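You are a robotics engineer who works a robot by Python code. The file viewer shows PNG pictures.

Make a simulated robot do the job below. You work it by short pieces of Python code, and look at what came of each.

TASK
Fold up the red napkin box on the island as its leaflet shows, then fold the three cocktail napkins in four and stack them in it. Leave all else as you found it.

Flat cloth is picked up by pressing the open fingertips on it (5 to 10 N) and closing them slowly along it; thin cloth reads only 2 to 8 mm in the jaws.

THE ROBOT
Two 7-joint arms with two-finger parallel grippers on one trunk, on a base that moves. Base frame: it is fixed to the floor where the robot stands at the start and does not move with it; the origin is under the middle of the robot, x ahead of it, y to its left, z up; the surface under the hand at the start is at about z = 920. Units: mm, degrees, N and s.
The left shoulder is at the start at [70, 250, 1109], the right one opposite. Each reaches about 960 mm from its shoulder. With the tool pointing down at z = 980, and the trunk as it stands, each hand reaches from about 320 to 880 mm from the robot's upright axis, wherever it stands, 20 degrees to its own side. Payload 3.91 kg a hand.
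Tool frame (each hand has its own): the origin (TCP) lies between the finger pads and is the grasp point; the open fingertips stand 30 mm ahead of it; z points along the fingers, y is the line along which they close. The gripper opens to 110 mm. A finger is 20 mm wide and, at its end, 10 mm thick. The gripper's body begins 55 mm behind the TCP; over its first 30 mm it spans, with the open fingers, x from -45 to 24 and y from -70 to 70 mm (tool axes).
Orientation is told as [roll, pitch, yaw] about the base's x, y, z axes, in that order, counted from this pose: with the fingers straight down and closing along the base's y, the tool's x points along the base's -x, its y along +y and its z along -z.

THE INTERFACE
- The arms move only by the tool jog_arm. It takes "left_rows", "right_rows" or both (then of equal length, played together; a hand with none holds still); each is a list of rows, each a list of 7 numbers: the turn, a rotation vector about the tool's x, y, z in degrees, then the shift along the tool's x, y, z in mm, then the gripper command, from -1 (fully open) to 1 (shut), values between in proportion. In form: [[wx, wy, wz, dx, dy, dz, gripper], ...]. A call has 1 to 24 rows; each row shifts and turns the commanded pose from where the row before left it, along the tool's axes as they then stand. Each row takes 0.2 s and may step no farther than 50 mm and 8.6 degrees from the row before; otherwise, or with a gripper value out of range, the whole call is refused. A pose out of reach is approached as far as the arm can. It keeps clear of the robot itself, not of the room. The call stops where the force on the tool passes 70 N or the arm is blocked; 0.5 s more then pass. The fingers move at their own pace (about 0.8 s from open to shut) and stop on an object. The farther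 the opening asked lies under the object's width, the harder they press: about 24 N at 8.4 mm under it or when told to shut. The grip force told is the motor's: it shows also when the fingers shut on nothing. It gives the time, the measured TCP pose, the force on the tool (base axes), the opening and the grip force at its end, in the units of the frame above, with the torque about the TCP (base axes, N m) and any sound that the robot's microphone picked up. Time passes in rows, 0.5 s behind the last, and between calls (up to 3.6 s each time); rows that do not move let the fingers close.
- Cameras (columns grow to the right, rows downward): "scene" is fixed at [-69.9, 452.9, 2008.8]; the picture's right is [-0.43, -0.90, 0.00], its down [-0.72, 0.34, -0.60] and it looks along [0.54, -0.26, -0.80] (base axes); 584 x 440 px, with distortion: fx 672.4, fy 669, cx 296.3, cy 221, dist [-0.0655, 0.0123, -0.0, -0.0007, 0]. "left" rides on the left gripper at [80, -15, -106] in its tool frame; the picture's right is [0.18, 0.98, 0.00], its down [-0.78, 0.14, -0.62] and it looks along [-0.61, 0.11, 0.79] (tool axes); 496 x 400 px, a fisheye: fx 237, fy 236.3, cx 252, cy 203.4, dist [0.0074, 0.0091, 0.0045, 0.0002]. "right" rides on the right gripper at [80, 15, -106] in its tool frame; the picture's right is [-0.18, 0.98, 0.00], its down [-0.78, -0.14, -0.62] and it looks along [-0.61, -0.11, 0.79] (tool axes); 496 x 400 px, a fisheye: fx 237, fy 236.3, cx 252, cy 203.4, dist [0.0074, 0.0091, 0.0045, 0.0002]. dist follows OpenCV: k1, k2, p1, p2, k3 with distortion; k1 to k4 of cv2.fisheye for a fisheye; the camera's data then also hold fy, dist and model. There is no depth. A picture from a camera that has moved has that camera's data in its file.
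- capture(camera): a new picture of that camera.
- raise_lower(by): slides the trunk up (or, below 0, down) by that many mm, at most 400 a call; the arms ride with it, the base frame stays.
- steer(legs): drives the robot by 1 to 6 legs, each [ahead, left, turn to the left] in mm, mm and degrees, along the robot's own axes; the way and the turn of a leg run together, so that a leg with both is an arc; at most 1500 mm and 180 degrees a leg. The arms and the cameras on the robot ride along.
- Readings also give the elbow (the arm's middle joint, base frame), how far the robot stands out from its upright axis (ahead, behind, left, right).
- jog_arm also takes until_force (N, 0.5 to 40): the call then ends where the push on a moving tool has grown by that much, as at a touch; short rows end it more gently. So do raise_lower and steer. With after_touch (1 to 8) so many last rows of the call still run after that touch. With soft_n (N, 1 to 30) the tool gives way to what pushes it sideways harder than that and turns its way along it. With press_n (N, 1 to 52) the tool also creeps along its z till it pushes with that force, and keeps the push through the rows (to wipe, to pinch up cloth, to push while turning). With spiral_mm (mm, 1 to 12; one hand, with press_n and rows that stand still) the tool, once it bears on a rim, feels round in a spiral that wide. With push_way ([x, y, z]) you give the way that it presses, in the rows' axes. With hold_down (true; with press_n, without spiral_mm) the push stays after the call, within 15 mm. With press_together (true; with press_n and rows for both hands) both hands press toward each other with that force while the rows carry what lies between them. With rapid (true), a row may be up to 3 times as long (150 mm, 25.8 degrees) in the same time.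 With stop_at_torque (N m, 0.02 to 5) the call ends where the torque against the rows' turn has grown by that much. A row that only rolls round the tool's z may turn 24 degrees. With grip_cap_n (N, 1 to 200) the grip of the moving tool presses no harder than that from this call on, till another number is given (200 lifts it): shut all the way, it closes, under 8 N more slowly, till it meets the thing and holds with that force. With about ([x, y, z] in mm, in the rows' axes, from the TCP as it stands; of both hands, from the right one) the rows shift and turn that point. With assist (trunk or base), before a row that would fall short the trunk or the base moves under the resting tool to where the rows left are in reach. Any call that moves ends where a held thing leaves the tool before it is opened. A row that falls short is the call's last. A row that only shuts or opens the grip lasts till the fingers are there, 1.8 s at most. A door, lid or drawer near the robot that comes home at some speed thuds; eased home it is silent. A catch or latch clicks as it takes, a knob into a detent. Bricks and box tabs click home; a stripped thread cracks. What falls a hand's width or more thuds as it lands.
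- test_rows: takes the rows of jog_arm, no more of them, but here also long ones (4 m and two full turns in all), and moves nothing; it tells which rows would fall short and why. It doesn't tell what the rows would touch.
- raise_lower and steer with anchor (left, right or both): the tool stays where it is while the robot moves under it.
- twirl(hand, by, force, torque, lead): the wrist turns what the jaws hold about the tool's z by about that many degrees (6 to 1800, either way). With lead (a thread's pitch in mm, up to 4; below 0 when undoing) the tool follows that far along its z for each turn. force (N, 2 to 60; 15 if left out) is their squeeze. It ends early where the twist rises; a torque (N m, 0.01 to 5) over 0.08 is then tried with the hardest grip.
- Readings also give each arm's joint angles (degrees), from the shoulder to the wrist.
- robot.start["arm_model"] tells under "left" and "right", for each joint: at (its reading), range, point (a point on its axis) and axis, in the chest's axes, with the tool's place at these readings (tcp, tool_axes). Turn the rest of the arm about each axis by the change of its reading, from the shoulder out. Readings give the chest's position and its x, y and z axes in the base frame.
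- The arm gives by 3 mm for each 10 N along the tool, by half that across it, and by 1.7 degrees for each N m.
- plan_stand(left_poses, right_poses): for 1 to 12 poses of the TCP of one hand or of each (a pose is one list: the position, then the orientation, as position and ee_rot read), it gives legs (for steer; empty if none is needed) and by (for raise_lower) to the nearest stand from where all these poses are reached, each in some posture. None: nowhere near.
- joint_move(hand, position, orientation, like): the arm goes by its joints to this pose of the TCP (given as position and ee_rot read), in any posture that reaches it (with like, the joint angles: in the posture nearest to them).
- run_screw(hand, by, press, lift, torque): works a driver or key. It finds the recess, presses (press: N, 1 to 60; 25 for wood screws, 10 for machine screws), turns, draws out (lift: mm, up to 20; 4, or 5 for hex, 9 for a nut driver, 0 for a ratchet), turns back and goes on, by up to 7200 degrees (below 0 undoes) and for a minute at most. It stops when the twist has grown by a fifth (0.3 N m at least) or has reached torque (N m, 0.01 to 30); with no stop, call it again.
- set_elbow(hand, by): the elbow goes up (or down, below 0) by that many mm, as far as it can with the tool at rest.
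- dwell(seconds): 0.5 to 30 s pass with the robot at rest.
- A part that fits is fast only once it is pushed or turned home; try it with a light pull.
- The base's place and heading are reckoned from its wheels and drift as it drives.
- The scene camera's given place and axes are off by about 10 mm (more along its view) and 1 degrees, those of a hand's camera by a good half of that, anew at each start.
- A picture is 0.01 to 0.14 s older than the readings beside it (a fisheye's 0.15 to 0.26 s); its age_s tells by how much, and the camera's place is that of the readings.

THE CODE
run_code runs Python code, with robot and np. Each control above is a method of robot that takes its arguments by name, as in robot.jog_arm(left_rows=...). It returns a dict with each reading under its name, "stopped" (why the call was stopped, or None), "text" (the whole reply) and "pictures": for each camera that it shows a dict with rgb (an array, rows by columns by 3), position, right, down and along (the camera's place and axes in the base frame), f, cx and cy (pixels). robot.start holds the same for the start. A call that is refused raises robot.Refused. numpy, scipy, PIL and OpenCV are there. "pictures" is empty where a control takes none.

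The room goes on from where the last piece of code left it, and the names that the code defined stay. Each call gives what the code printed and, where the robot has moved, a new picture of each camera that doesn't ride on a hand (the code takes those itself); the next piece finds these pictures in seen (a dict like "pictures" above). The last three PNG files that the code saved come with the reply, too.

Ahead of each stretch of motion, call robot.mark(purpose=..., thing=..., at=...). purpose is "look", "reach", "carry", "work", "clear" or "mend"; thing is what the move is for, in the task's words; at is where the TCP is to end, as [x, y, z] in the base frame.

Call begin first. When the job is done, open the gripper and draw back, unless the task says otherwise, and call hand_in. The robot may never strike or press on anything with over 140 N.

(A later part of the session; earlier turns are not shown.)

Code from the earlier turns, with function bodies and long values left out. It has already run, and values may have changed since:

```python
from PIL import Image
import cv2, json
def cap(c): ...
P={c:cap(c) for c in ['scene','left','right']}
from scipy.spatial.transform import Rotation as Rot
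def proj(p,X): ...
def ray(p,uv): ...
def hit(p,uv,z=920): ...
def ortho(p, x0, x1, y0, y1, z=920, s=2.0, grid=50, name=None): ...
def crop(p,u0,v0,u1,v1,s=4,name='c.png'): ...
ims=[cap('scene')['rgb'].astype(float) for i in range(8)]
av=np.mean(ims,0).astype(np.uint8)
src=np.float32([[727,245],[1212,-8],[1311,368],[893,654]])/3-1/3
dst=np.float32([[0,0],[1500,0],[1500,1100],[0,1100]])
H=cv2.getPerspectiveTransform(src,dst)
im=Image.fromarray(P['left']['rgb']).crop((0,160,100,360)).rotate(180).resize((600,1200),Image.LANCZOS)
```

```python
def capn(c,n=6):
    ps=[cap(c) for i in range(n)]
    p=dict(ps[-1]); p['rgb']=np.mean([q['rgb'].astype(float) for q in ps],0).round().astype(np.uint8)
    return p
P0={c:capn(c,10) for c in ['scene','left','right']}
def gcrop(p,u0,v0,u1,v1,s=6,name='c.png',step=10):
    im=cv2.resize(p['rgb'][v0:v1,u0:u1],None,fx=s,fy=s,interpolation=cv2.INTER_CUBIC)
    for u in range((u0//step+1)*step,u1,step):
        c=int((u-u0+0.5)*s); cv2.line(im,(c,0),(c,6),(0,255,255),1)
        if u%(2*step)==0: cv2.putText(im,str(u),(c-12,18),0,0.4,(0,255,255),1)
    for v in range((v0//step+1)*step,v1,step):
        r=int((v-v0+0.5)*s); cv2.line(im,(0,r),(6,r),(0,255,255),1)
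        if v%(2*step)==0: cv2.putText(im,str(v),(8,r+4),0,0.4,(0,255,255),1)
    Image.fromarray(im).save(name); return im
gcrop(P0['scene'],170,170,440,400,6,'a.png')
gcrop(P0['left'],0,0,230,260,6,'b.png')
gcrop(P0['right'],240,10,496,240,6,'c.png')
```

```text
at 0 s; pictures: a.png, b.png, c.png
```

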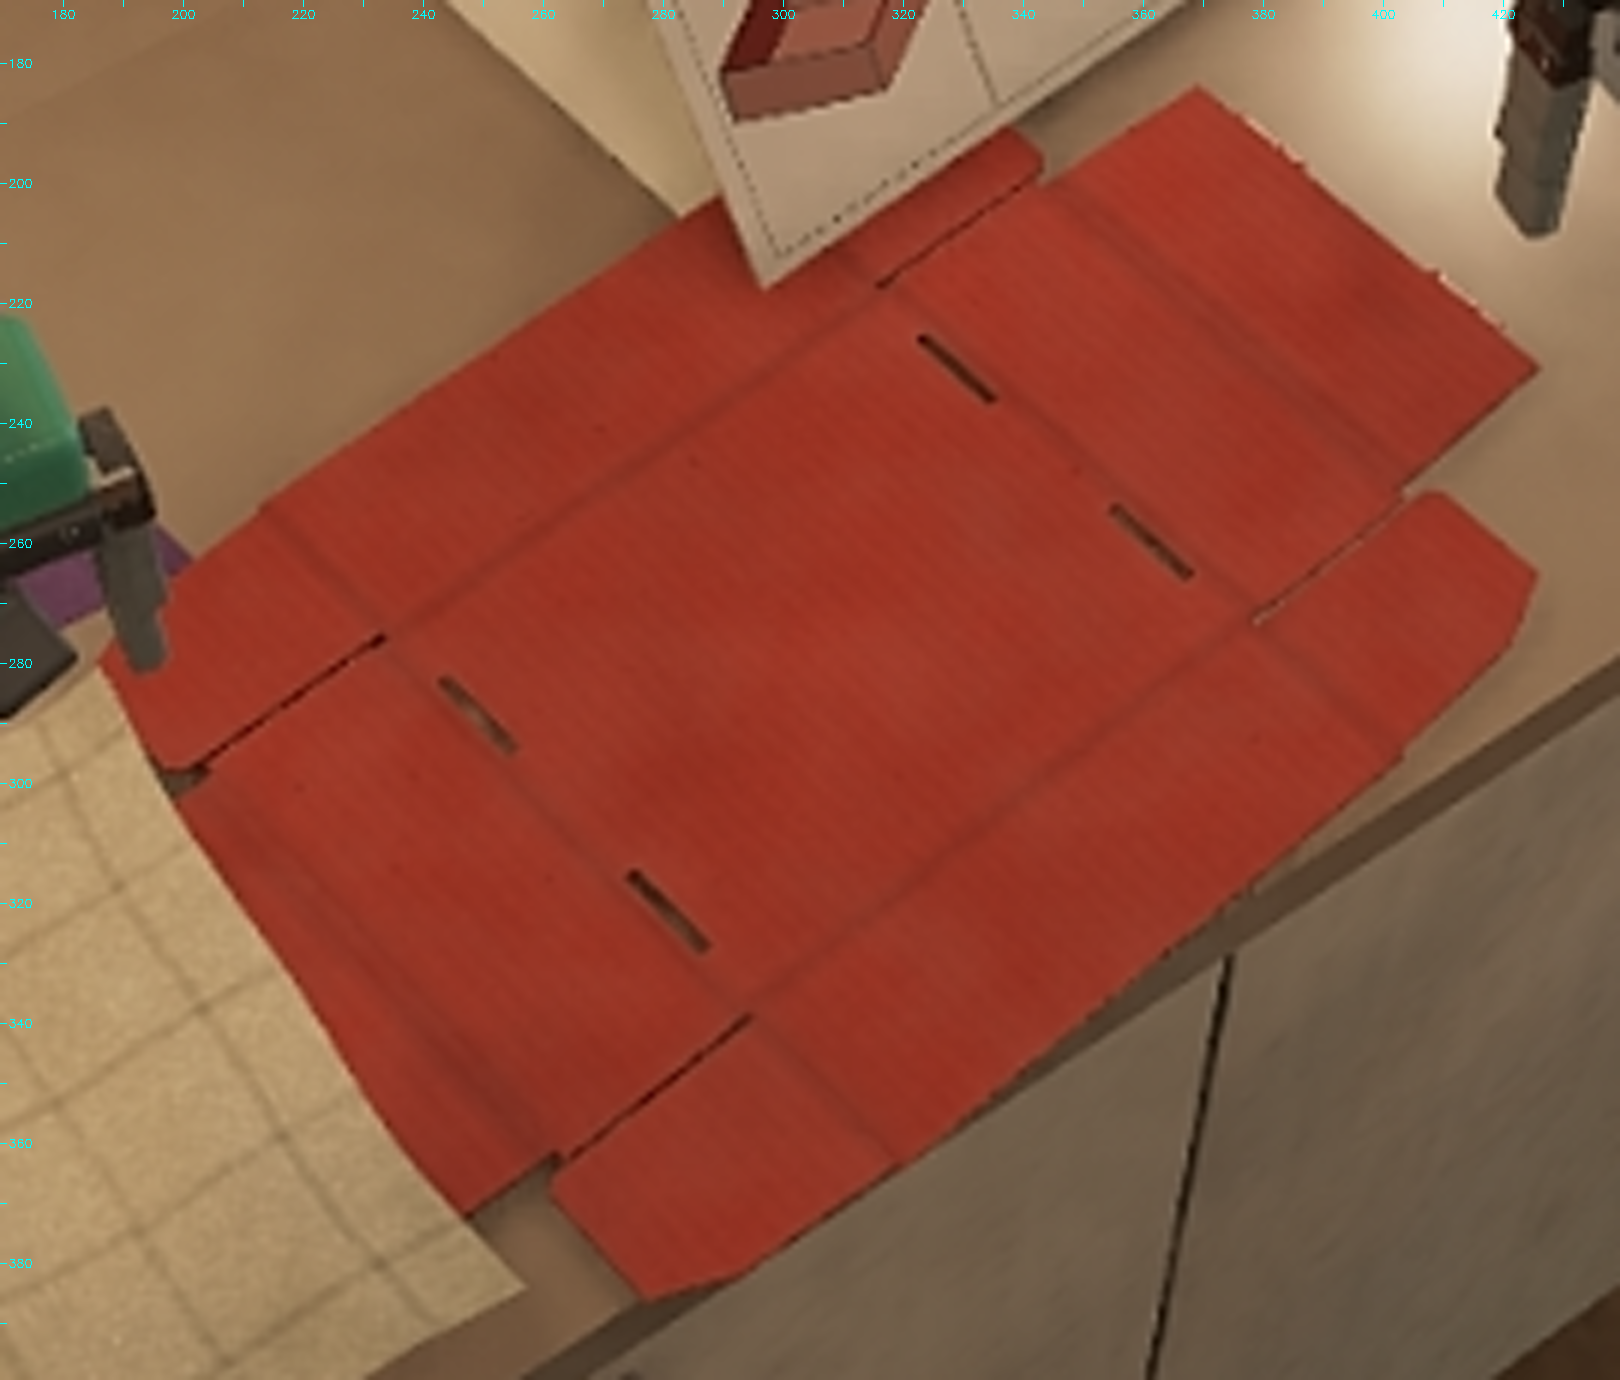

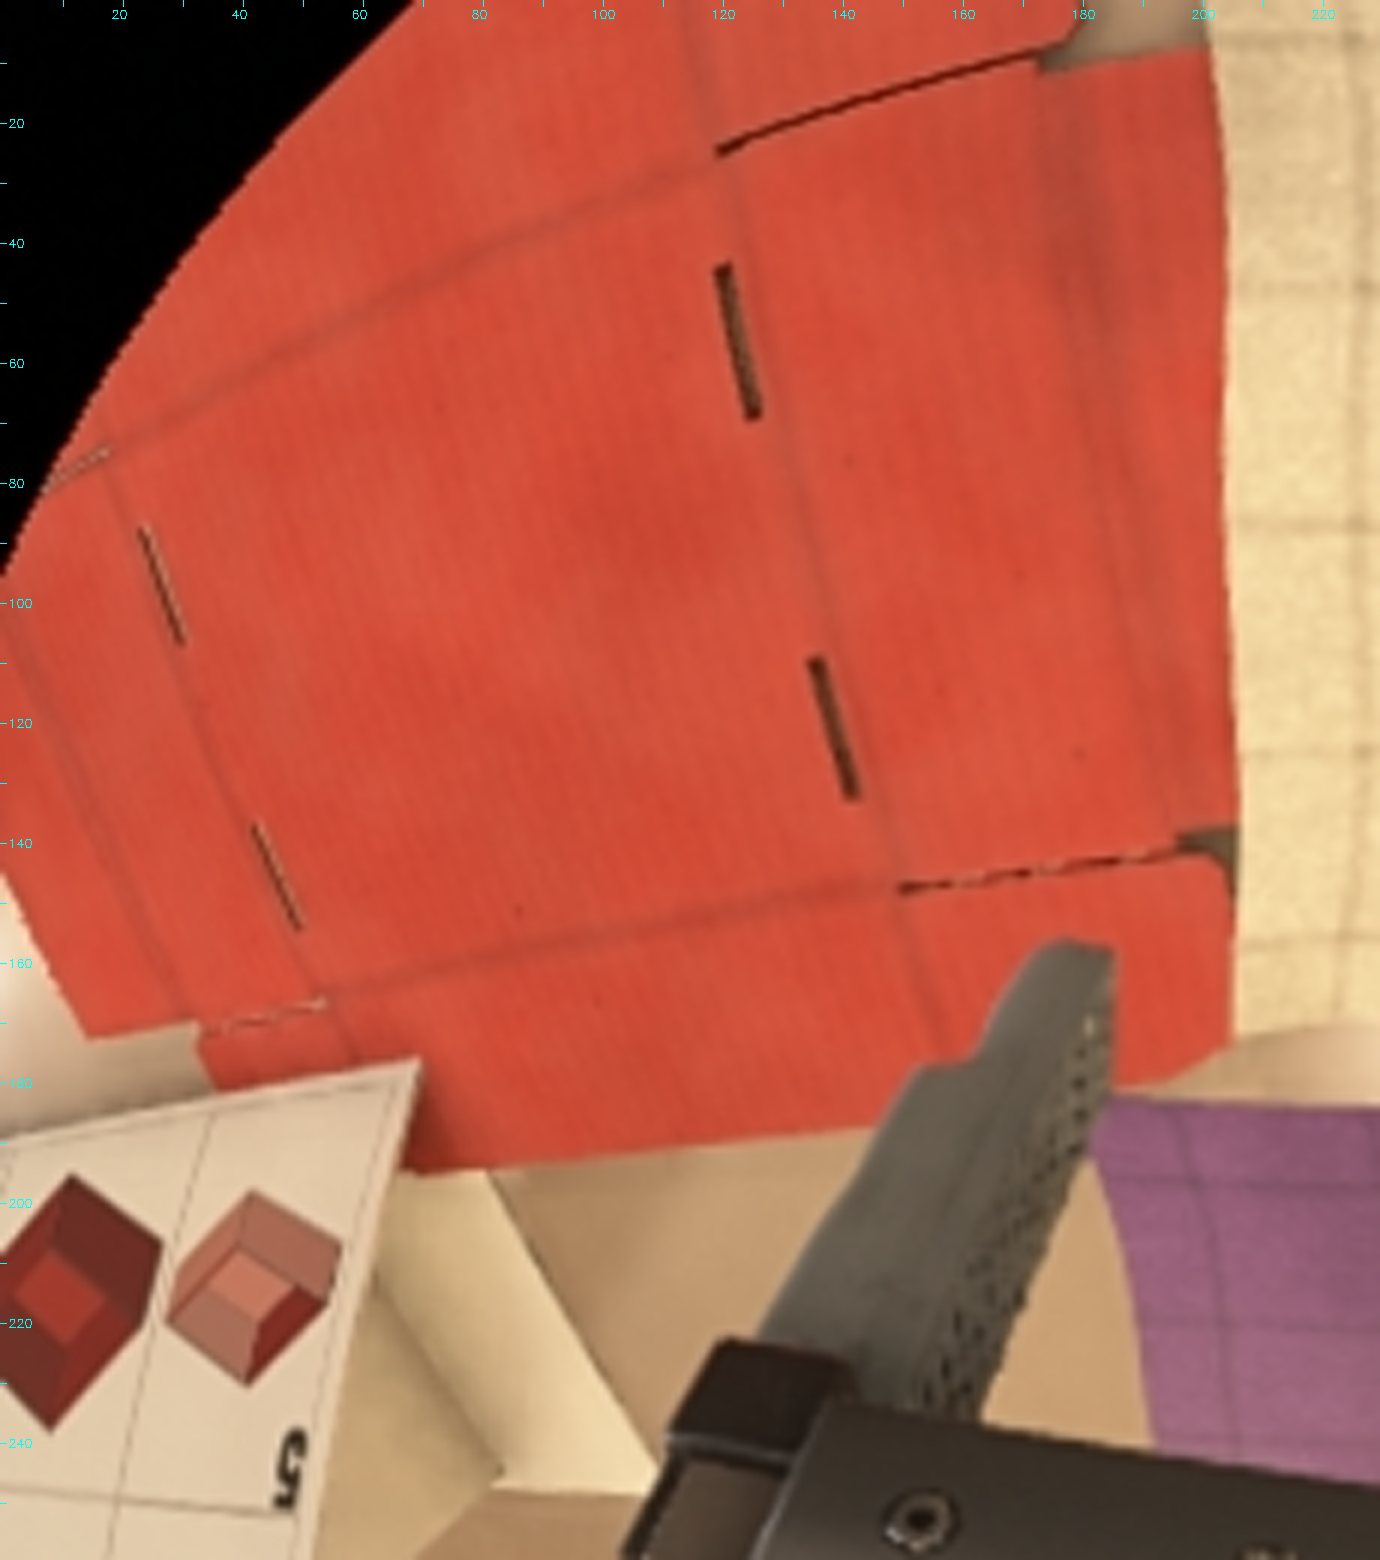

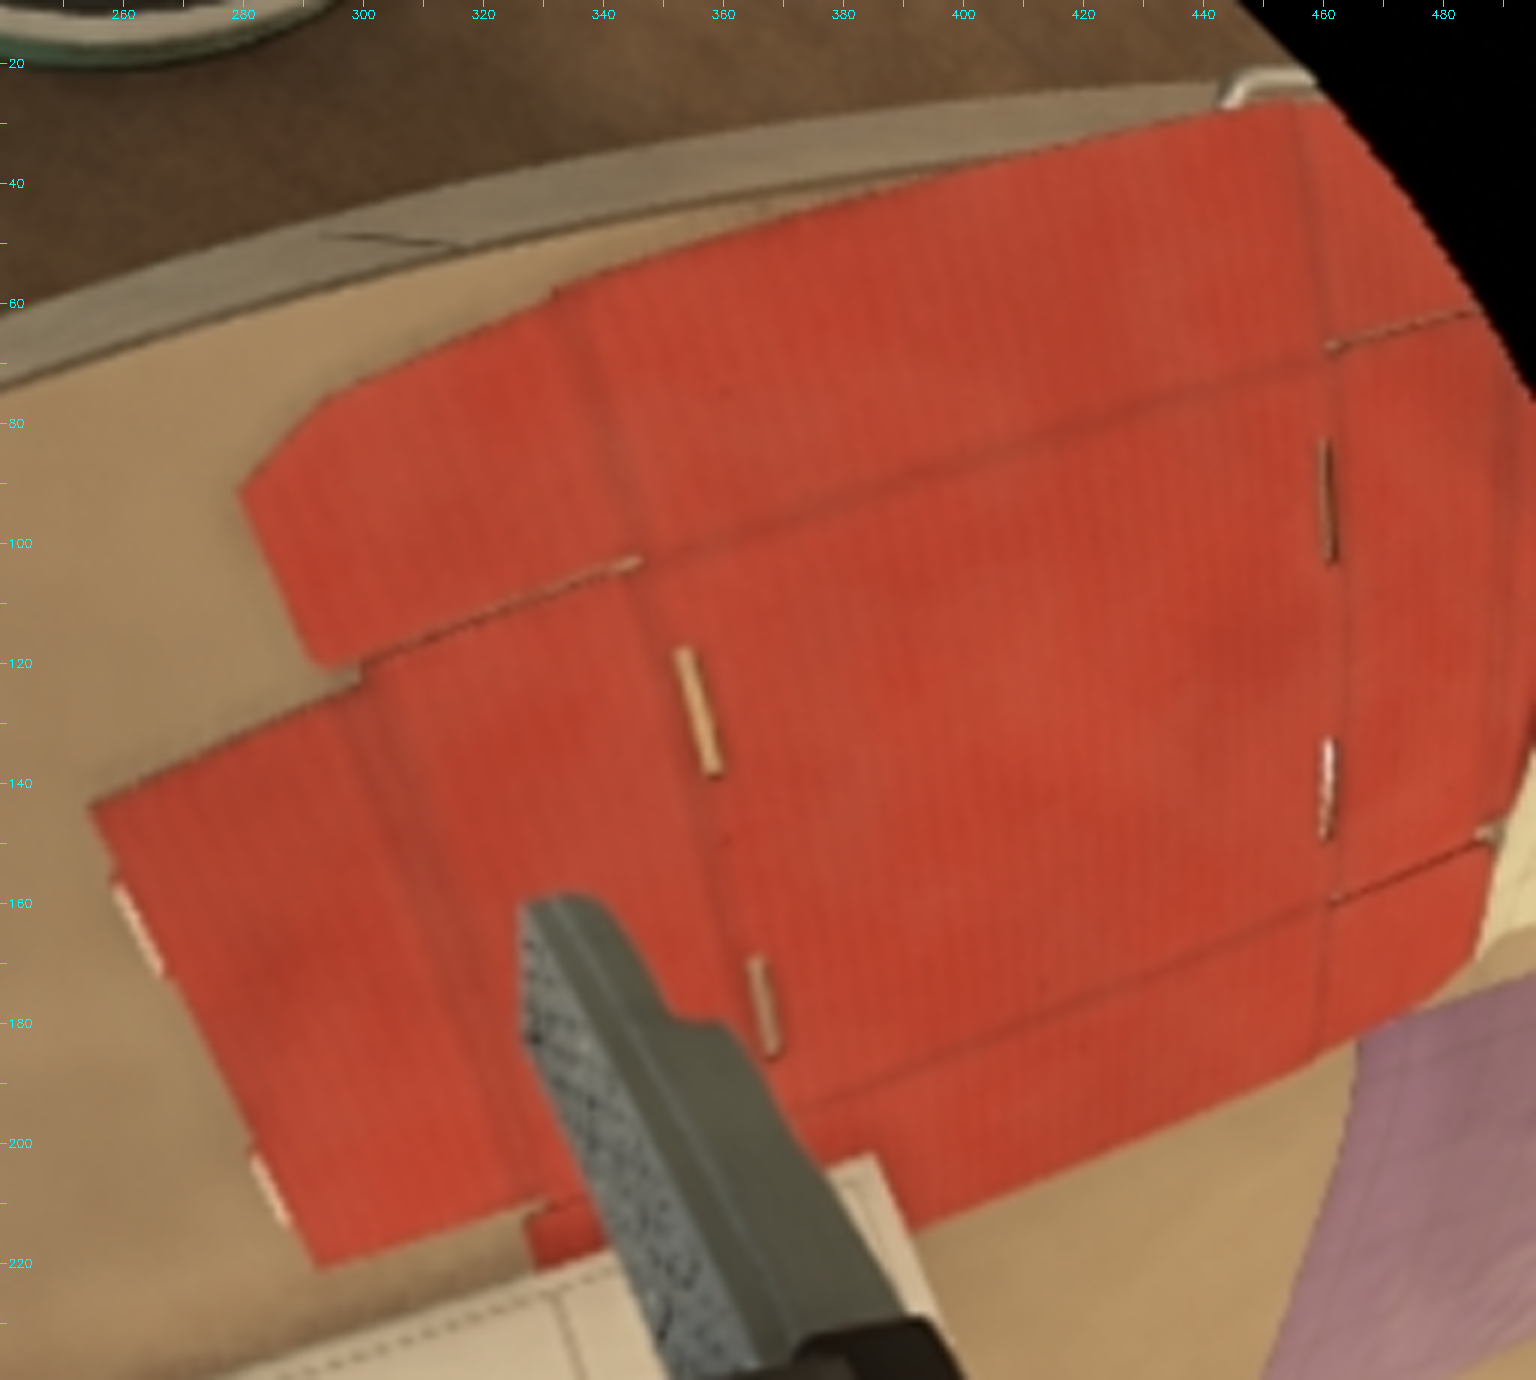

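```python
from scipy.optimize import least_squares
def A_(x,y): return (170+x/6-0.5,170+y/6-0.5)
def B_(x,y): return (x/6-0.5,y/6-0.5)
def C_(x,y): return (240+x/6-0.5,10+y/6-0.5)
pts={
'cNL':dict(scene=A_(750,1017),left=B_(718,152),right=C_(1328,347)),
'cFL':dict(scene=A_(384,637),left=B_(900,889),right=C_(1328,903)),
'cNR':dict(scene=A_(1252,623),left=B_(108,452),right=C_(640,561)),
'cFR':dict(scene=A_(878,287),left=B_(326,1002)),
'sNL0':dict(scene=A_(706,949),left=B_(722,263),right=C_(1326,440)),
'sNL1':dict(scene=A_(631,873),left=B_(754,419),right=C_(1332,565)),
'sFL0':dict(scene=A_(514,751),left=B_(816,657),right=C_(1329,738)),
'sFL1':dict(scene=A_(443,679),left=B_(853,799),right=C_(1325,838)),
'sNR0':dict(scene=A_(1191,577),left=B_(143,524),right=C_(683,648)),
'sNR1':dict(scene=A_(1113,507),left=B_(183,645),right=C_(714,775)),
'sFR0':dict(scene=A_(994,401),left=B_(254,823),right=C_(755,957)),
'sFR1':dict(scene=A_(921,337),left=B_(299,930),right=C_(775,1058)),
'innerFR':dict(scene=A_(1197,86),left=B_(88,1040),right=C_(318,1272)),
'innerNR':dict(scene=A_(1541,368),right=C_(87,805)),
'earNR':dict(scene=A_(1538,573),right=C_(236,490)),
'wallNR':dict(scene=A_(1404,757),right=C_(553,290)),
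'wallNL':dict(scene=A_(900,1168),right=C_(1290,100)),
'wallFL':dict(scene=A_(260,510),right=C_(1315,1060)),
'leaf':dict(scene=A_(764,291),left=B_(420,1056),right=C_(876,1152)),
'notchFL':dict(scene=A_(208,772),left=B_(1176,838),right=C_(1478,833)),
'notchNL':dict(scene=A_(556,1153),left=B_(1038,68)),
'notchNR':dict(scene=A_(1402,490),right=C_(360,682)),
'grayN':dict(scene=(1466/3-.33,688/3-.33),right=(424/2.5-.3,319/2.5-.3)),
'grayF':dict(scene=(1229/3-.33,464/3-.33),right=(576/2.5-.3,607/2.5-.3)),
'grayNR':dict(scene=(1722/3-.33,535/3-.33),right=(166/2.5-.3,444/2.5-.3)),
'purpFL':dict(scene=(101/3-.33,709/3-.33)),
'foot':dict(scene=(719/3-.33,496/3-.33)),
}
def adj(p,d):
    q=dict(p); R=Rot.from_rotvec(np.radians(d[3:])).as_matrix()
    q['position']=p['position']+d[:3]
    for k in ['right','down','along']: q[k]=R@p[k]
    return q
names=[k for k in pts if len(pts[k])>1]
flat=[k for k in names if k[0] in 'cs' ]
cams=['scene','left','right']
def res(x):
    d={c:x[6*i:6*i+6] for i,c in enumerate(cams)}
    Q={c:adj(P0[c],d[c]) for c in cams}
    zt=x[18]; X=x[19:].reshape(-1,3); r=[]
    for k,Xk in zip(names,X):
        for c,uv in pts[k].items(): r+=list((proj(Q[c],Xk)-uv)/0.4)
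        if k in flat: r.append((Xk[2]-zt)/0.3)
        if k.startswith('gray'): r.append((Xk[2]-zt)/2)
    r+=list(d['scene']/[8,8,10,.7,.7,.7])+list(d['left']/[4,4,4,.5,.5,.5])+list(d['right']/[4,4,4,.5,.5,.5])
    return np.array(r)
x0=np.r_[np.zeros(18),905,np.concatenate([hit(P0['scene'],pts[k]['scene'],905)[0] for k in names])]
s=least_squares(res,x0); x=s.x
np.set_printoptions(precision=1,suppress=True,linewidth=160)
print(np.round(x[:18].reshape(3,6),2).tolist(),x[18],np.sqrt(np.mean(s.fun**2)))
XX=dict(zip(names,x[19:].reshape(-1,3)))
for k in names: print(k,XX[k])
DC={c:x[6*i:6*i+6] for i,c in enumerate(cams)}
```

```text
[[-0.05, 14.04, 2.7, 0.22, -0.21, 0.11], [-1.97, -4.45, 0.1, -0.47, -0.19, -0.11], [1.98, 0.94, -0.53, -0.05, 0.05, 0.3]] 908.0092145253697 0.4755232100871701
cNL [440.  234.7 908. ]
cFL [614.  283.2 907.9]
cNR [498.7  26.7 907.9]
cFR [672.3  75.6 908. ]
sNL0 [465.4 237.3 908.1]
sNL1 [500.6 246.9 908.1]
sFL0 [555.9 262.4 908. ]
sFL1 [590.6 271.9 908. ]
sNR0 [521.2  37.2 908. ]
sNR1 [556.5  46.7 908. ]
sFR0 [612.   62.5 908. ]
sFR1 [646.9  72.3 908.1]
innerFR [704.3 -67.4 908. ]
innerNR [ 544.3 -111.7  907.5]
earNR [472.9 -66.3 908.3]
wallNR [433.7   9.  906.8]
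wallNL [376.4 215.9 906.6]
wallFL [677.5 301.3 908.6]
leaf [686.4 112.8 910.1]
notchFL [591.4 352.6 907.6]
notchNL [423.1 306.1 909.3]
notchNR [522.2 -43.3 907.2]
grayN [ 493.4 -227.7  908.2]
grayF [ 742.4 -192.4  906.5]
grayNR [ 527.4 -479.8  907.4]
at 0 s; pictures: none, as the robot has not moved
```

```python
Q0={c:adj(P0[c],DC[c]) for c in cams}
def tri(obs):
    A=np.zeros((3,3));b=np.zeros(3)
    for p,uv in obs:
        r=ray(p,uv)[0];M=np.eye(3)-np.outer(r,r);A+=M;b+=M@p['position']
    return np.linalg.solve(A,b)
print('leaf top left',tri([(Q0['scene'],(727/3-.33,245/3-.33)),(Q0['left'],(120/2.5-.3,880/2.5-.3)),(Q0['right'],(1081/2.5-.3,901/2.5-.3))]))
print('leaf bottom right',hit(Q0['scene'],(1311/3-.33,368/3-.33),910))
C0=np.mean([XX[k] for k in ['cNL','cFL','cNR','cFR']],0); a0=15.66
def ax(a):
    a=np.radians(a); return np.array([-np.sin(a),np.cos(a),0]),np.array([np.cos(a),np.sin(a),0])
U,V=ax(a0)
for k in names: print(k,round((XX[k]-C0)@U,1),round((XX[k]-C0)@V,1))
def orthoB(p,C,a,u0,u1,v0,v1,z,s=2.0,grid=50,name=None):
    U,V=ax(a)
    us=u1-np.arange(int((u1-u0)*s))/s; vs=v1-np.arange(int((v1-v0)*s))/s
    UU,VV=np.meshgrid(us,vs)
    X=np.array([C[0],C[1],z])+UU[...,None]*U+VV[...,None]*V
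    uv=proj(p,X).astype(np.float32)
    im=np.ascontiguousarray(cv2.remap(p['rgb'],uv[...,0],uv[...,1],cv2.INTER_CUBIC))
    if grid:
        ov=im.copy()
        gv=range(int(np.ceil(v0/grid)*grid),int(v1)+1,grid); gu=range(int(np.ceil(u0/grid)*grid),int(u1)+1,grid)
        for x in gv: r=int(round((v1-x)*s)); cv2.line(ov,(0,r),(im.shape[1],r),(0,255,255),1)
        for y in gu: c=int(round((u1-y)*s)); cv2.line(ov,(c,0),(c,im.shape[0]),(0,255,255),1)
        im=cv2.addWeighted(ov,0.25,im,0.75,0)
        for x in gv: r=int(round((v1-x)*s)); cv2.putText(im,str(x),(2,r-2),0,0.45,(255,255,0),1)
        for y in gu: c=int(round((u1-y)*s)); cv2.putText(im,str(y),(c+2,12),0,0.45,(255,255,0),1)
    if name: Image.fromarray(im).save(name)
    return im
orthoB(Q0['scene'],C0,a0,-680,520,-300,420,907,s=1.4,name='a.png')
orthoB(Q0['right'],C0,a0,-420,230,-220,200,908,s=2.5,name='b.png')
e=hit(Q0['right'],[C_(0,388),C_(500,242),C_(1000,157)],906); print('edge',e,[(round((q-C0)@U),round((q-C0)@V)) for q in e])
e=hit(Q0['scene'],[A_(1619,657),A_(1200,925),A_(525,1379)],906); print('edge',e,[(round((q-C0)@U),round((q-C0)@V)) for q in e])

R0=np.diag([-1.,1,-1])
def RM(rpy): return Rot.from_euler('xyz',rpy,degrees=True).as_matrix()@R0
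def RPY(R): return Rot.from_matrix(R@R0.T).as_euler('xyz',degrees=True)
def rot(axis,deg): return Rot.from_rotvec(np.radians(deg)*np.asarray(axis,float)/np.linalg.norm(axis)).as_matrix()
S={'last':robot.start,'g':{'left':-1.,'right':-1.}}
def pose(h): r=S['last']; return np.array(r[h+'_position'],float),RM(r[h+'_ee_rot'])
def G(gap): return float(np.clip(1-2*gap/110,-1,1))
def show(r,hs=('left','right')):
    print('t',r['t'],'stopped:',r['stopped'])
    for h in hs: print(' ',h,'p',r[h+'_position'],'rpy',r[h+'_ee_rot'],'F',r[h+'_contact_force'],'M',r[h+'_moment'],'gap',r[h+'_finger_gap'],'gf',r[h+'_finger_force'],'\n     q',r[h+'_joint angles'],'elb',r[h+'_elbow'])
    ex=[l for l in r['text'].split('\n') if not l.startswith(('left_','right_','t:','trunk travel','robot x','stands out','chest '))]
    if ex: print('  ',' | '.join(ex))
def rows_from(p,R,path):
    rows=[]
    for (q,Q,g) in path:
        w=np.degrees(Rot.from_matrix(R.T@Q).as_rotvec()); d=R.T@(np.asarray(q,float)-p)
        rows.append([float(v) for v in list(w)+list(d)+[g]]); p,R=np.asarray(q,float),Q
    return rows
def slerp(Ra,Rb,t): return Ra@Rot.from_rotvec(t*Rot.from_matrix(Ra.T@Rb).as_rotvec()).as_matrix()
def lin(p0,Ra,p1,Rb,n,g0,g1=None):
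    g1=g0 if g1 is None else g1
    return [(np.asarray(p0)+(np.asarray(p1)-p0)*t,slerp(Ra,Rb,t),g0+(g1-g0)*t) for t in np.arange(1,n+1)/n]
def bez(ctrl,Ra,Rb,n,g,rend=0.85,ease=0.5):
    # smooth curve through control polygon, even speed with soft ends; turn done by rend
    from math import comb
    c=np.array(ctrl,float);m=len(c)-1;tt=np.linspace(0,1,400)
    B=sum(comb(m,i)*((1-tt)**(m-i)*tt**i)[:,None]*c[i] for i in range(m+1))
    L=np.r_[0,np.cumsum(np.linalg.norm(np.diff(B,axis=0),axis=1))]
    out=[]
    for t in np.arange(1,n+1)/n:
        s=(1-ease)*t+ease*(3*t*t-2*t**3)
        q=np.array([np.interp(s*L[-1],L,B[:,j]) for j in range(3)])
        out.append((q,slerp(Ra,Rb,min(1,t/rend)),g(t) if callable(g) else g))
    return out
def mk(left=None,right=None,start={}):
    a={}
    n=max(len(left or []),len(right or []))
    for h,pa in (('left',left),('right',right)):
        if pa:
            pa=list(pa)+[pa[-1]]*(n-len(pa))
            a[h+'_rows']=rows_from(*(start.get(h) or pose(h)),pa)
    return a
def go(left=None,right=None,start={},quiet=False,**kw):
    a=mk(left,right,start)
    r=robot.jog_arm(**a,**kw); S['last']=r
    for h,pa in (('left',left),('right',right)):
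        if pa: S['g'][h]=pa[-1][2]
    if not quiet: show(r)
    return r
def test(left=None,right=None,start={}):
    r=robot.test_rows(**mk(left,right,start)); print(r['text']); return r
Z=np.array([0,0,1.])
pR,RR=pose('right')
tg=C0-65*U-10*V; tg[2]=908+30+14
path=bez([pR,[tg[0]-30,tg[1]-20,1090],tg+40*Z,tg],RR,RM([0,0,a0]),11,G(50))
test(right=path)
```

```text
leaf top left [ 839.5  152.8 1173.5]
leaf bottom right [[ 798.9 -299.1  910. ]]
cNL 108.1 -90.5
cFL 107.8 90.2
cNR -108.1 -90.0
cFR -107.8 90.3
sNL0 103.8 -65.2
sNL1 103.5 -28.8
sFL0 103.5 28.7
sFL1 103.3 64.7
sNR0 -103.9 -65.5
sNR1 -104.3 -29.0
sFR0 -104.2 28.7
sFR1 -104.1 65.0
innerFR -254.1 82.6
innerNR -253.6 -83.5
earNR -190.6 -140.0
wallNR -107.5 -157.4
wallNL 107.1 -156.8
wallFL 108.1 156.2
leaf -75.7 113.9
notchFL 180.8 87.2
notchNL 181.4 -87.4
notchNR -181.7 -86.3
grayN -351.6 -163.8
grayF -384.7 85.5
grayNR -603.5 -199.1
edge [[ 441.7 -113.3  906. ]
 [ 422.5   -1.7  906. ]
 [ 400.9  124.3  906. ]] [(-227, -183), (-115, -171), (12, -158)]
edge [[435.7 -73.5 906. ]
 [409.1  95.9 906. ]
 [363.6 342.  906. ]] [(-188, -178), (-17, -158), (232, -135)]
every row is in reach
at 0 s; pictures: scene, a.png, b.png
```

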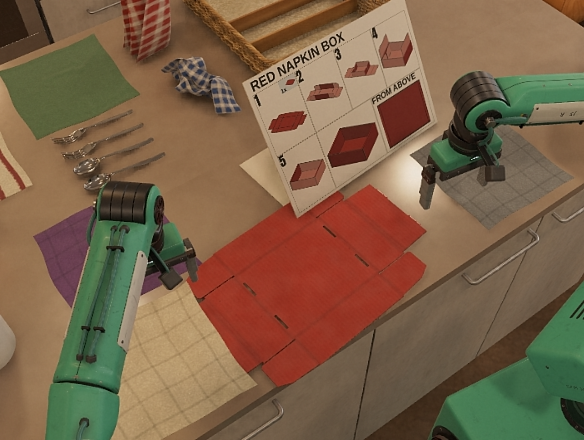

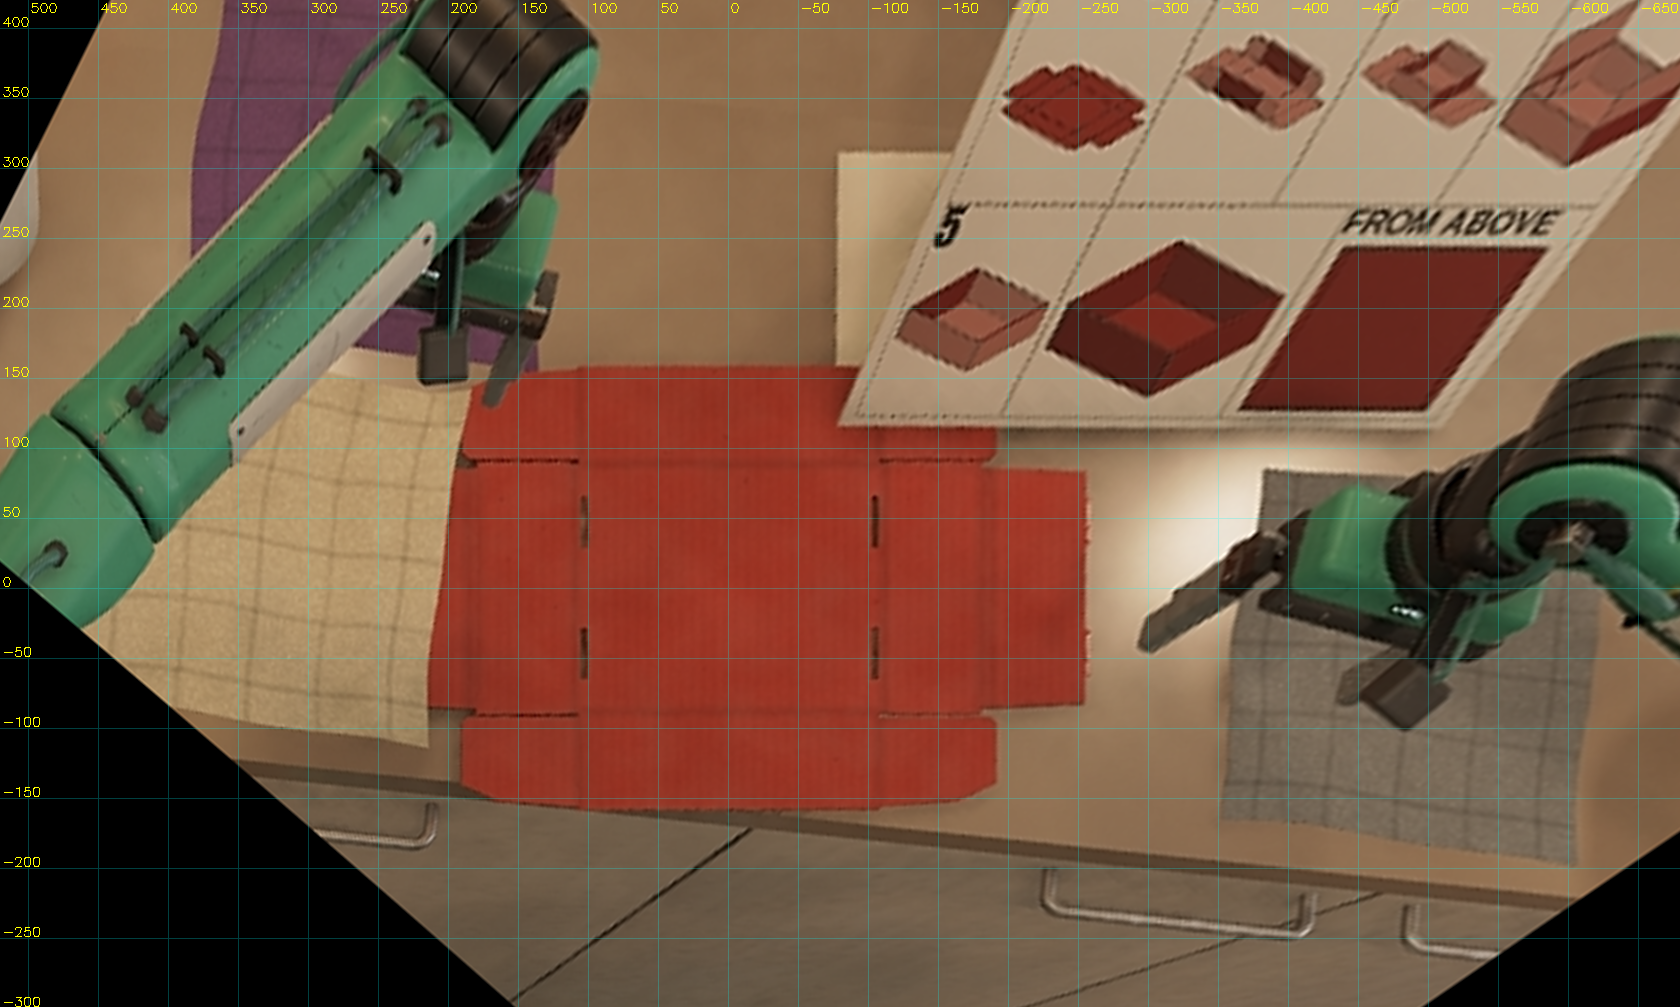

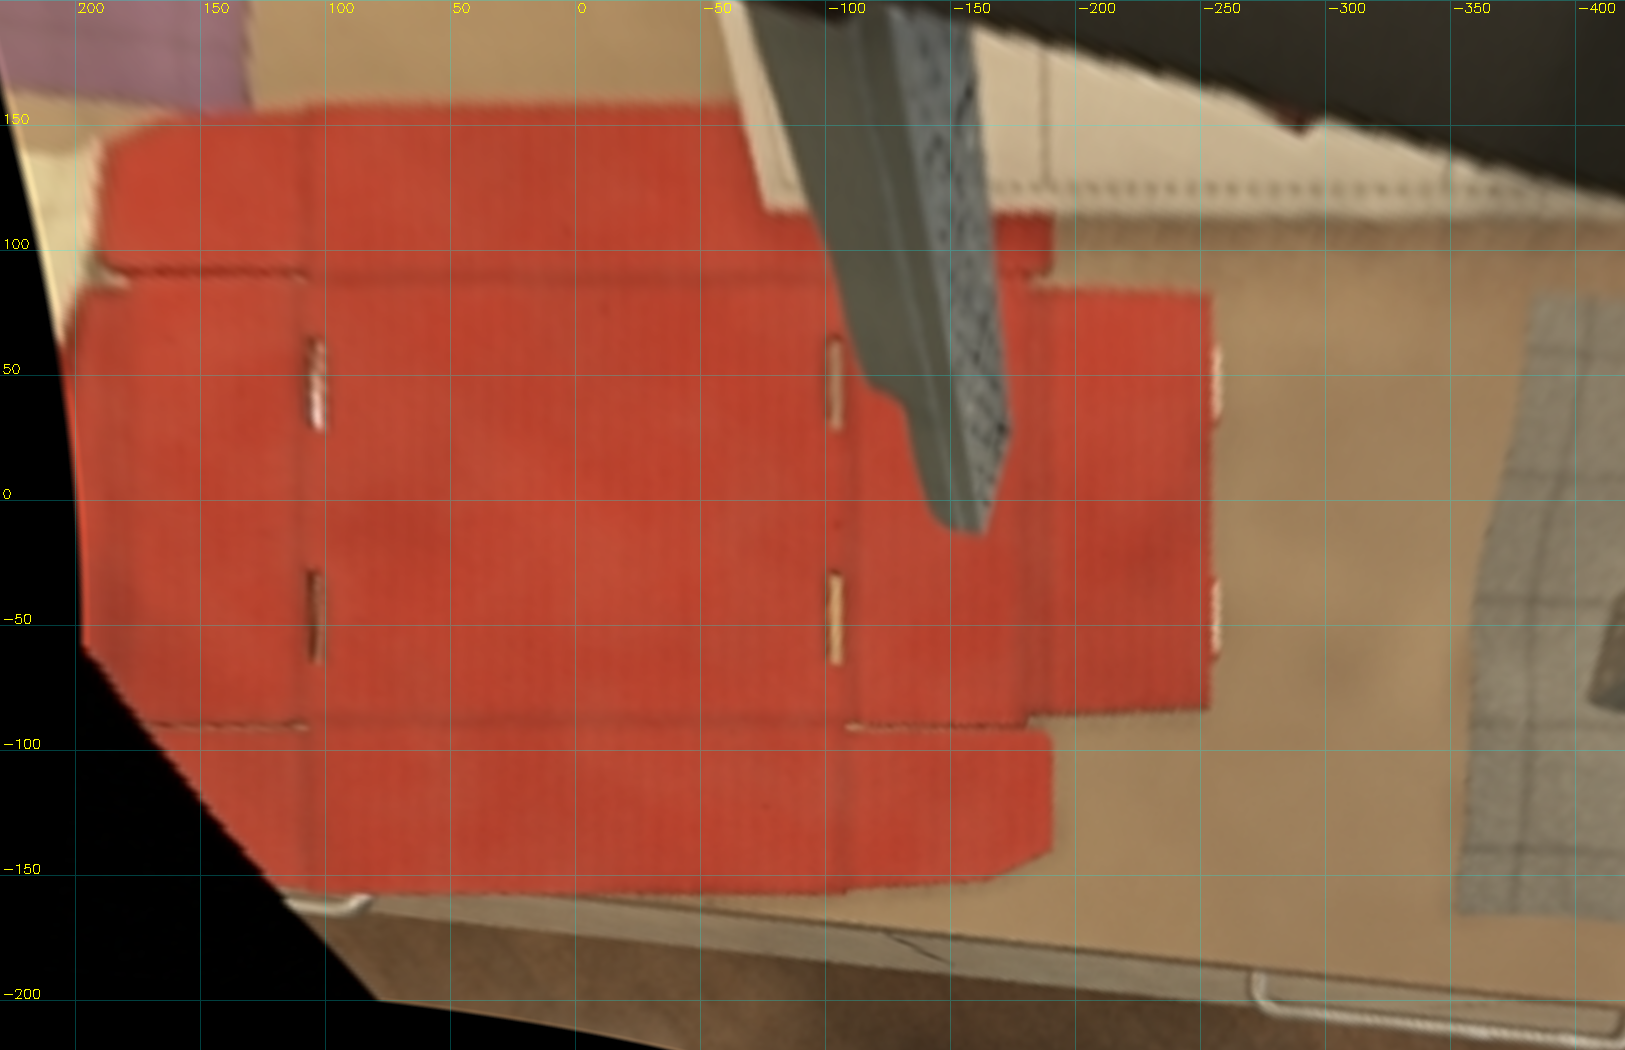

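```python
robot.mark(purpose='reach',thing='red napkin box',at=[float(tg[0]),float(tg[1]),938.])
go(right=path)
pa=capn('right',3)
p,R=pose('right')
go(right=lin(p,R,[tg[0],tg[1],930],RM([0,0,a0]),8,G(50)),until_force=3)
pb=capn('right',3)
Image.fromarray(pb['rgb']).resize((1240,1000),Image.LANCZOS).save('r.png')
```

```text
t 2.6 stopped: None
  left p [539.2, 429.7, 1102.5] rpy [-0.2, 0.3, 0.5] F [0.0, 0.1, -0.2] M [-0.02, 0.0, 0.0] gap 110.1 gf 0.2 
     q [134.6, 64.0, -120.0, 98.8, 109.9, -98.1, 31.7] elb [213.0, 602.0, 1236.9]
  right p [564.1, 88.9, 953.1] rpy [0.2, 0.1, 15.5] F [1.2, -0.9, 4.0] M [-0.01, -0.03, 0.01] gap 49.9 gf 0.1 
     q [100.6, 5.6, -98.2, 84.9, -78.8, 83.7, -117.6] elb [464.1, -268.8, 1180.9]
   right joints allow a turn about the tool's z of: [320.0, -50.0]
t 3.5 stopped: stopped in row 2 (right hand): the force on the tool changed by as much as was asked; the commanded pose now lies on the row's line, as far along as the tool got
  left p [539.5, 430.1, 1102.1] rpy [-0.3, 0.4, 0.5] F [-0.1, 0.0, -0.2] M [0.01, -0.01, -0.01] gap 110.1 gf 0.0 
     q [134.5, 63.9, -120.0, 98.7, 109.9, -98.1, 31.7] elb [213.0, 602.0, 1236.9]
  right p [564.6, 89.2, 953.3] rpy [0.2, 0.1, 15.5] F [0.2, 0.3, 1.4] M [-0.02, 0.04, 0.01] gap 49.9 gf 0.0 
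     q [100.6, 5.6, -98.2, 84.7, -78.8, 83.7, -117.7] elb [464.1, -268.8, 1180.9]
   right joints allow a turn about the tool's z of: [320.0, -50.0] | stopped in row 2 (right hand): the force on the tool changed by as much as was asked; the commanded pose now lies on the row's line, as far along as the tool got
at 4 s; pictures: scene, r.png
```

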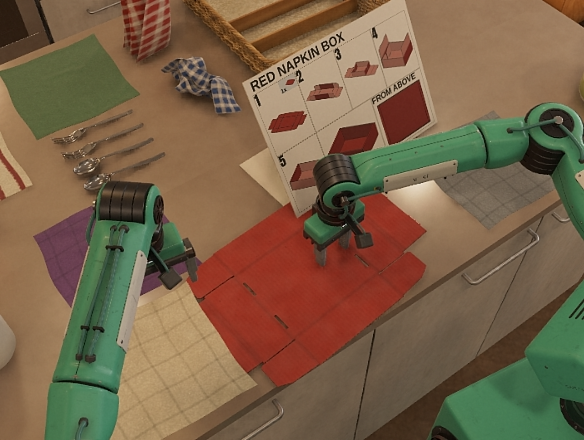

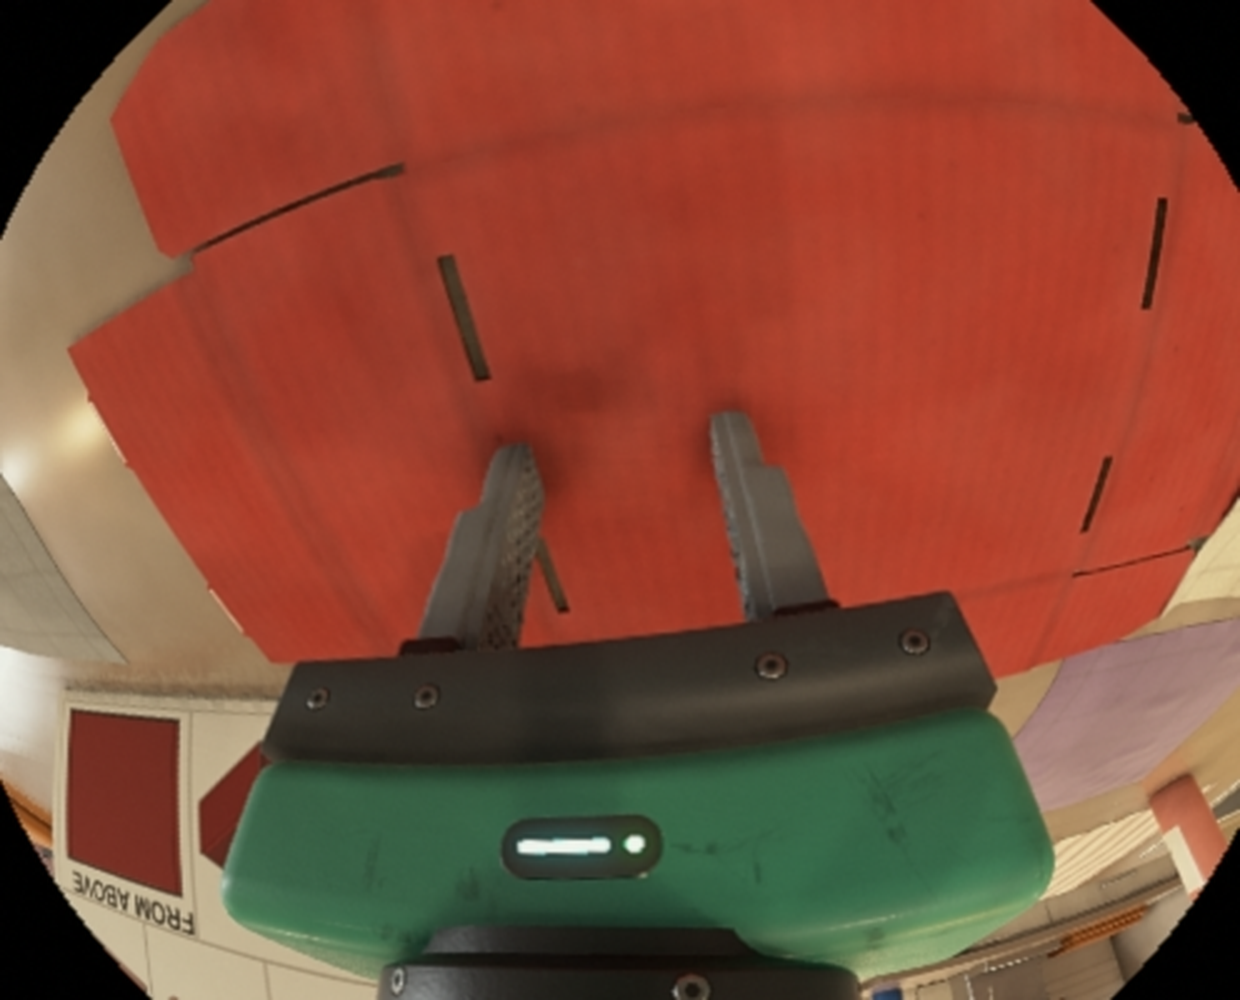

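```python
def D_(x,y): return ((x+.5)/2.5-.5,(y+.5)/2.5-.5)
o2={'cNR':D_(404,168),'sNR0':D_(446,257),'sNR1':D_(482,379),'sFR1':D_(563,611),'sNL0':D_(1162,199),'sNL1':D_(1147,308),'sFL0':D_(1108,457),'sFL1':D_(1085,531),'cFL':D_(1073,575),'innerNR':D_(68,348),'earNR':D_(111,121),'notchNR':D_(193,265),'cNL':D_(1179,118)}
for k,uv in o2.items():
    print(k,tri([(P0['right'],pts[k]['right']),(pb,uv)]),tri([(Q0['right'],pts[k]['right']),(adj(pb,DC['right']),uv)]),XX[k])
print(pb['position'],pose('right'))
p,R=pose('right')
for y in (-25,25,-35,35):
  for x in (10,-10): print(x,y,(proj(pb,p+R@np.array([x,y,30]))+.5)*2.5)
print(S['last']['text'])
```

```text
cNR [497.3  25.2 908.4] [498.9  26.2 907.7] [498.7  26.7 907.9]
sNR0 [520.8  36.2 908.1] [522.3  37.3 907.6] [521.2  37.2 908. ]
sNR1 [555.9  45.4 908.6] [557.1  46.7 908.3] [556.5  46.7 908. ]
sFR1 [645.5  70.4 911.6] [646.   72.  911.8] [646.9  72.3 908.1]
sNL0 [465.  234.6 914. ] [465.6 238.9 909.9] [465.4 237.3 908.1]
sNL1 [497.3 231.5 926. ] [498.8 238.1 920.1] [500.6 246.9 908.1]
sFL0 [528.3 195.4 967.9] [529.3 197.1 966.7] [555.9 262.4 908. ]
sFL1 [567.3 229.2 946.4] [565.  225.2 949.9] [590.6 271.9 908. ]
cFL [597.6 254.7 933. ] [595.  251.2 936.1] [614.  283.2 907.9]
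innerNR [ 541.8 -112.9  911.8] [ 544.1 -111.5  911.3] [ 544.3 -111.7  907.5]
earNR [471.1 -67.8 911.3] [473.2 -66.9 910.8] [472.9 -66.3 908.3]
notchNR [519.6 -44.8 910.3] [521.6 -43.7 909.8] [522.2 -43.3 907.2]
cNL [439.7 232.5 913.1] [440.  235.8 909.8] [440.  234.7 908. ]
[ 483.1   80.6 1059.5] (array([564.6,  89.2, 953.3]), array([[-1. , -0.3, -0. ],
       [-0.3,  1. ,  0. ],
       [ 0. ,  0. , -1. ]]))
10 -25 [534.9 423. ]
-10 -25 [553.6 483.2]
10 25 [723.5 393.1]
-10 25 [730.3 457.1]
10 -35 [499.6 429.4]
-10 -35 [520.2 488.4]
10 35 [761.5 387.9]
-10 35 [765.8 452.2]
t: 3.5
left_position: [539.5, 430.1, 1102.1]
left_ee_rot: [-0.3, 0.4, 0.5]
left_contact_force: [-0.1, 0.0, -0.2]
left_moment: [0.01, -0.01, -0.01]
left_finger_gap: 110.1
left_finger_force: 0.0
left_joint angles: [134.5, 63.9, -120.0, 98.7, 109.9, -98.1, 31.7]
left_elbow: [213.0, 602.0, 1236.9]
right_position: [564.6, 89.2, 953.3]
right_ee_rot: [0.2, 0.1, 15.5]
right_contact_force: [0.2, 0.3, 1.4]
right_moment: [-0.02, 0.04, 0.01]
right_finger_gap: 49.9
right_finger_force: 0.0
right_joint angles: [100.6, 5.6, -98.2, 84.7, -78.8, 83.7, -117.7]
right_elbow: [464.1, -268.8, 1180.9]
right joints allow a turn about the tool's z of: [320.0, -50.0]
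trunk travel left (down, up): [-545.0, 395.0]
robot x, y, heading: [3.3, 1.4, 0.2]
stands out: [620.0, 290.0, 680.0, 330.0]
chest position: [4.2, 2.0, 1109.1]
chest axes: [[1.0, 0.0001, -0.0038], [-0.0001, 1.0, -0.0018], [0.0038, 0.0018, 1.0]]
stopped in row 2 (right hand): the force on the tool changed by as much as was asked; the commanded pose now lies on the row's line, as far along as the tool got
at 4 s; pictures: none, as the robot has not moved
```

```python
pb=capn('right',8); sb=capn('scene',8)
a=gcrop(P0['right'],140,140,380,280,6,'a.png')
b=gcrop(pb,140,140,380,280,6,'b.png')
Image.fromarray(np.vstack([a,b])).save('a.png')
gcrop(sb,280,200,400,300,10,'b.png')
p,R=pose('right')
Qs=adj(sb,DC['scene'])
for y in (-30,30):
  for z in (30,45): print(y,z,(proj(Qs,p+R@np.array([0,y,z]))-[280,200]+.5)*10)
```

```text
-30 30 [661.4 468.1]
-30 45 [657.3 511.2]
30 30 [435.9 634.4]
30 45 [433.7 676.7]
at 4 s; pictures: a.png, b.png
```

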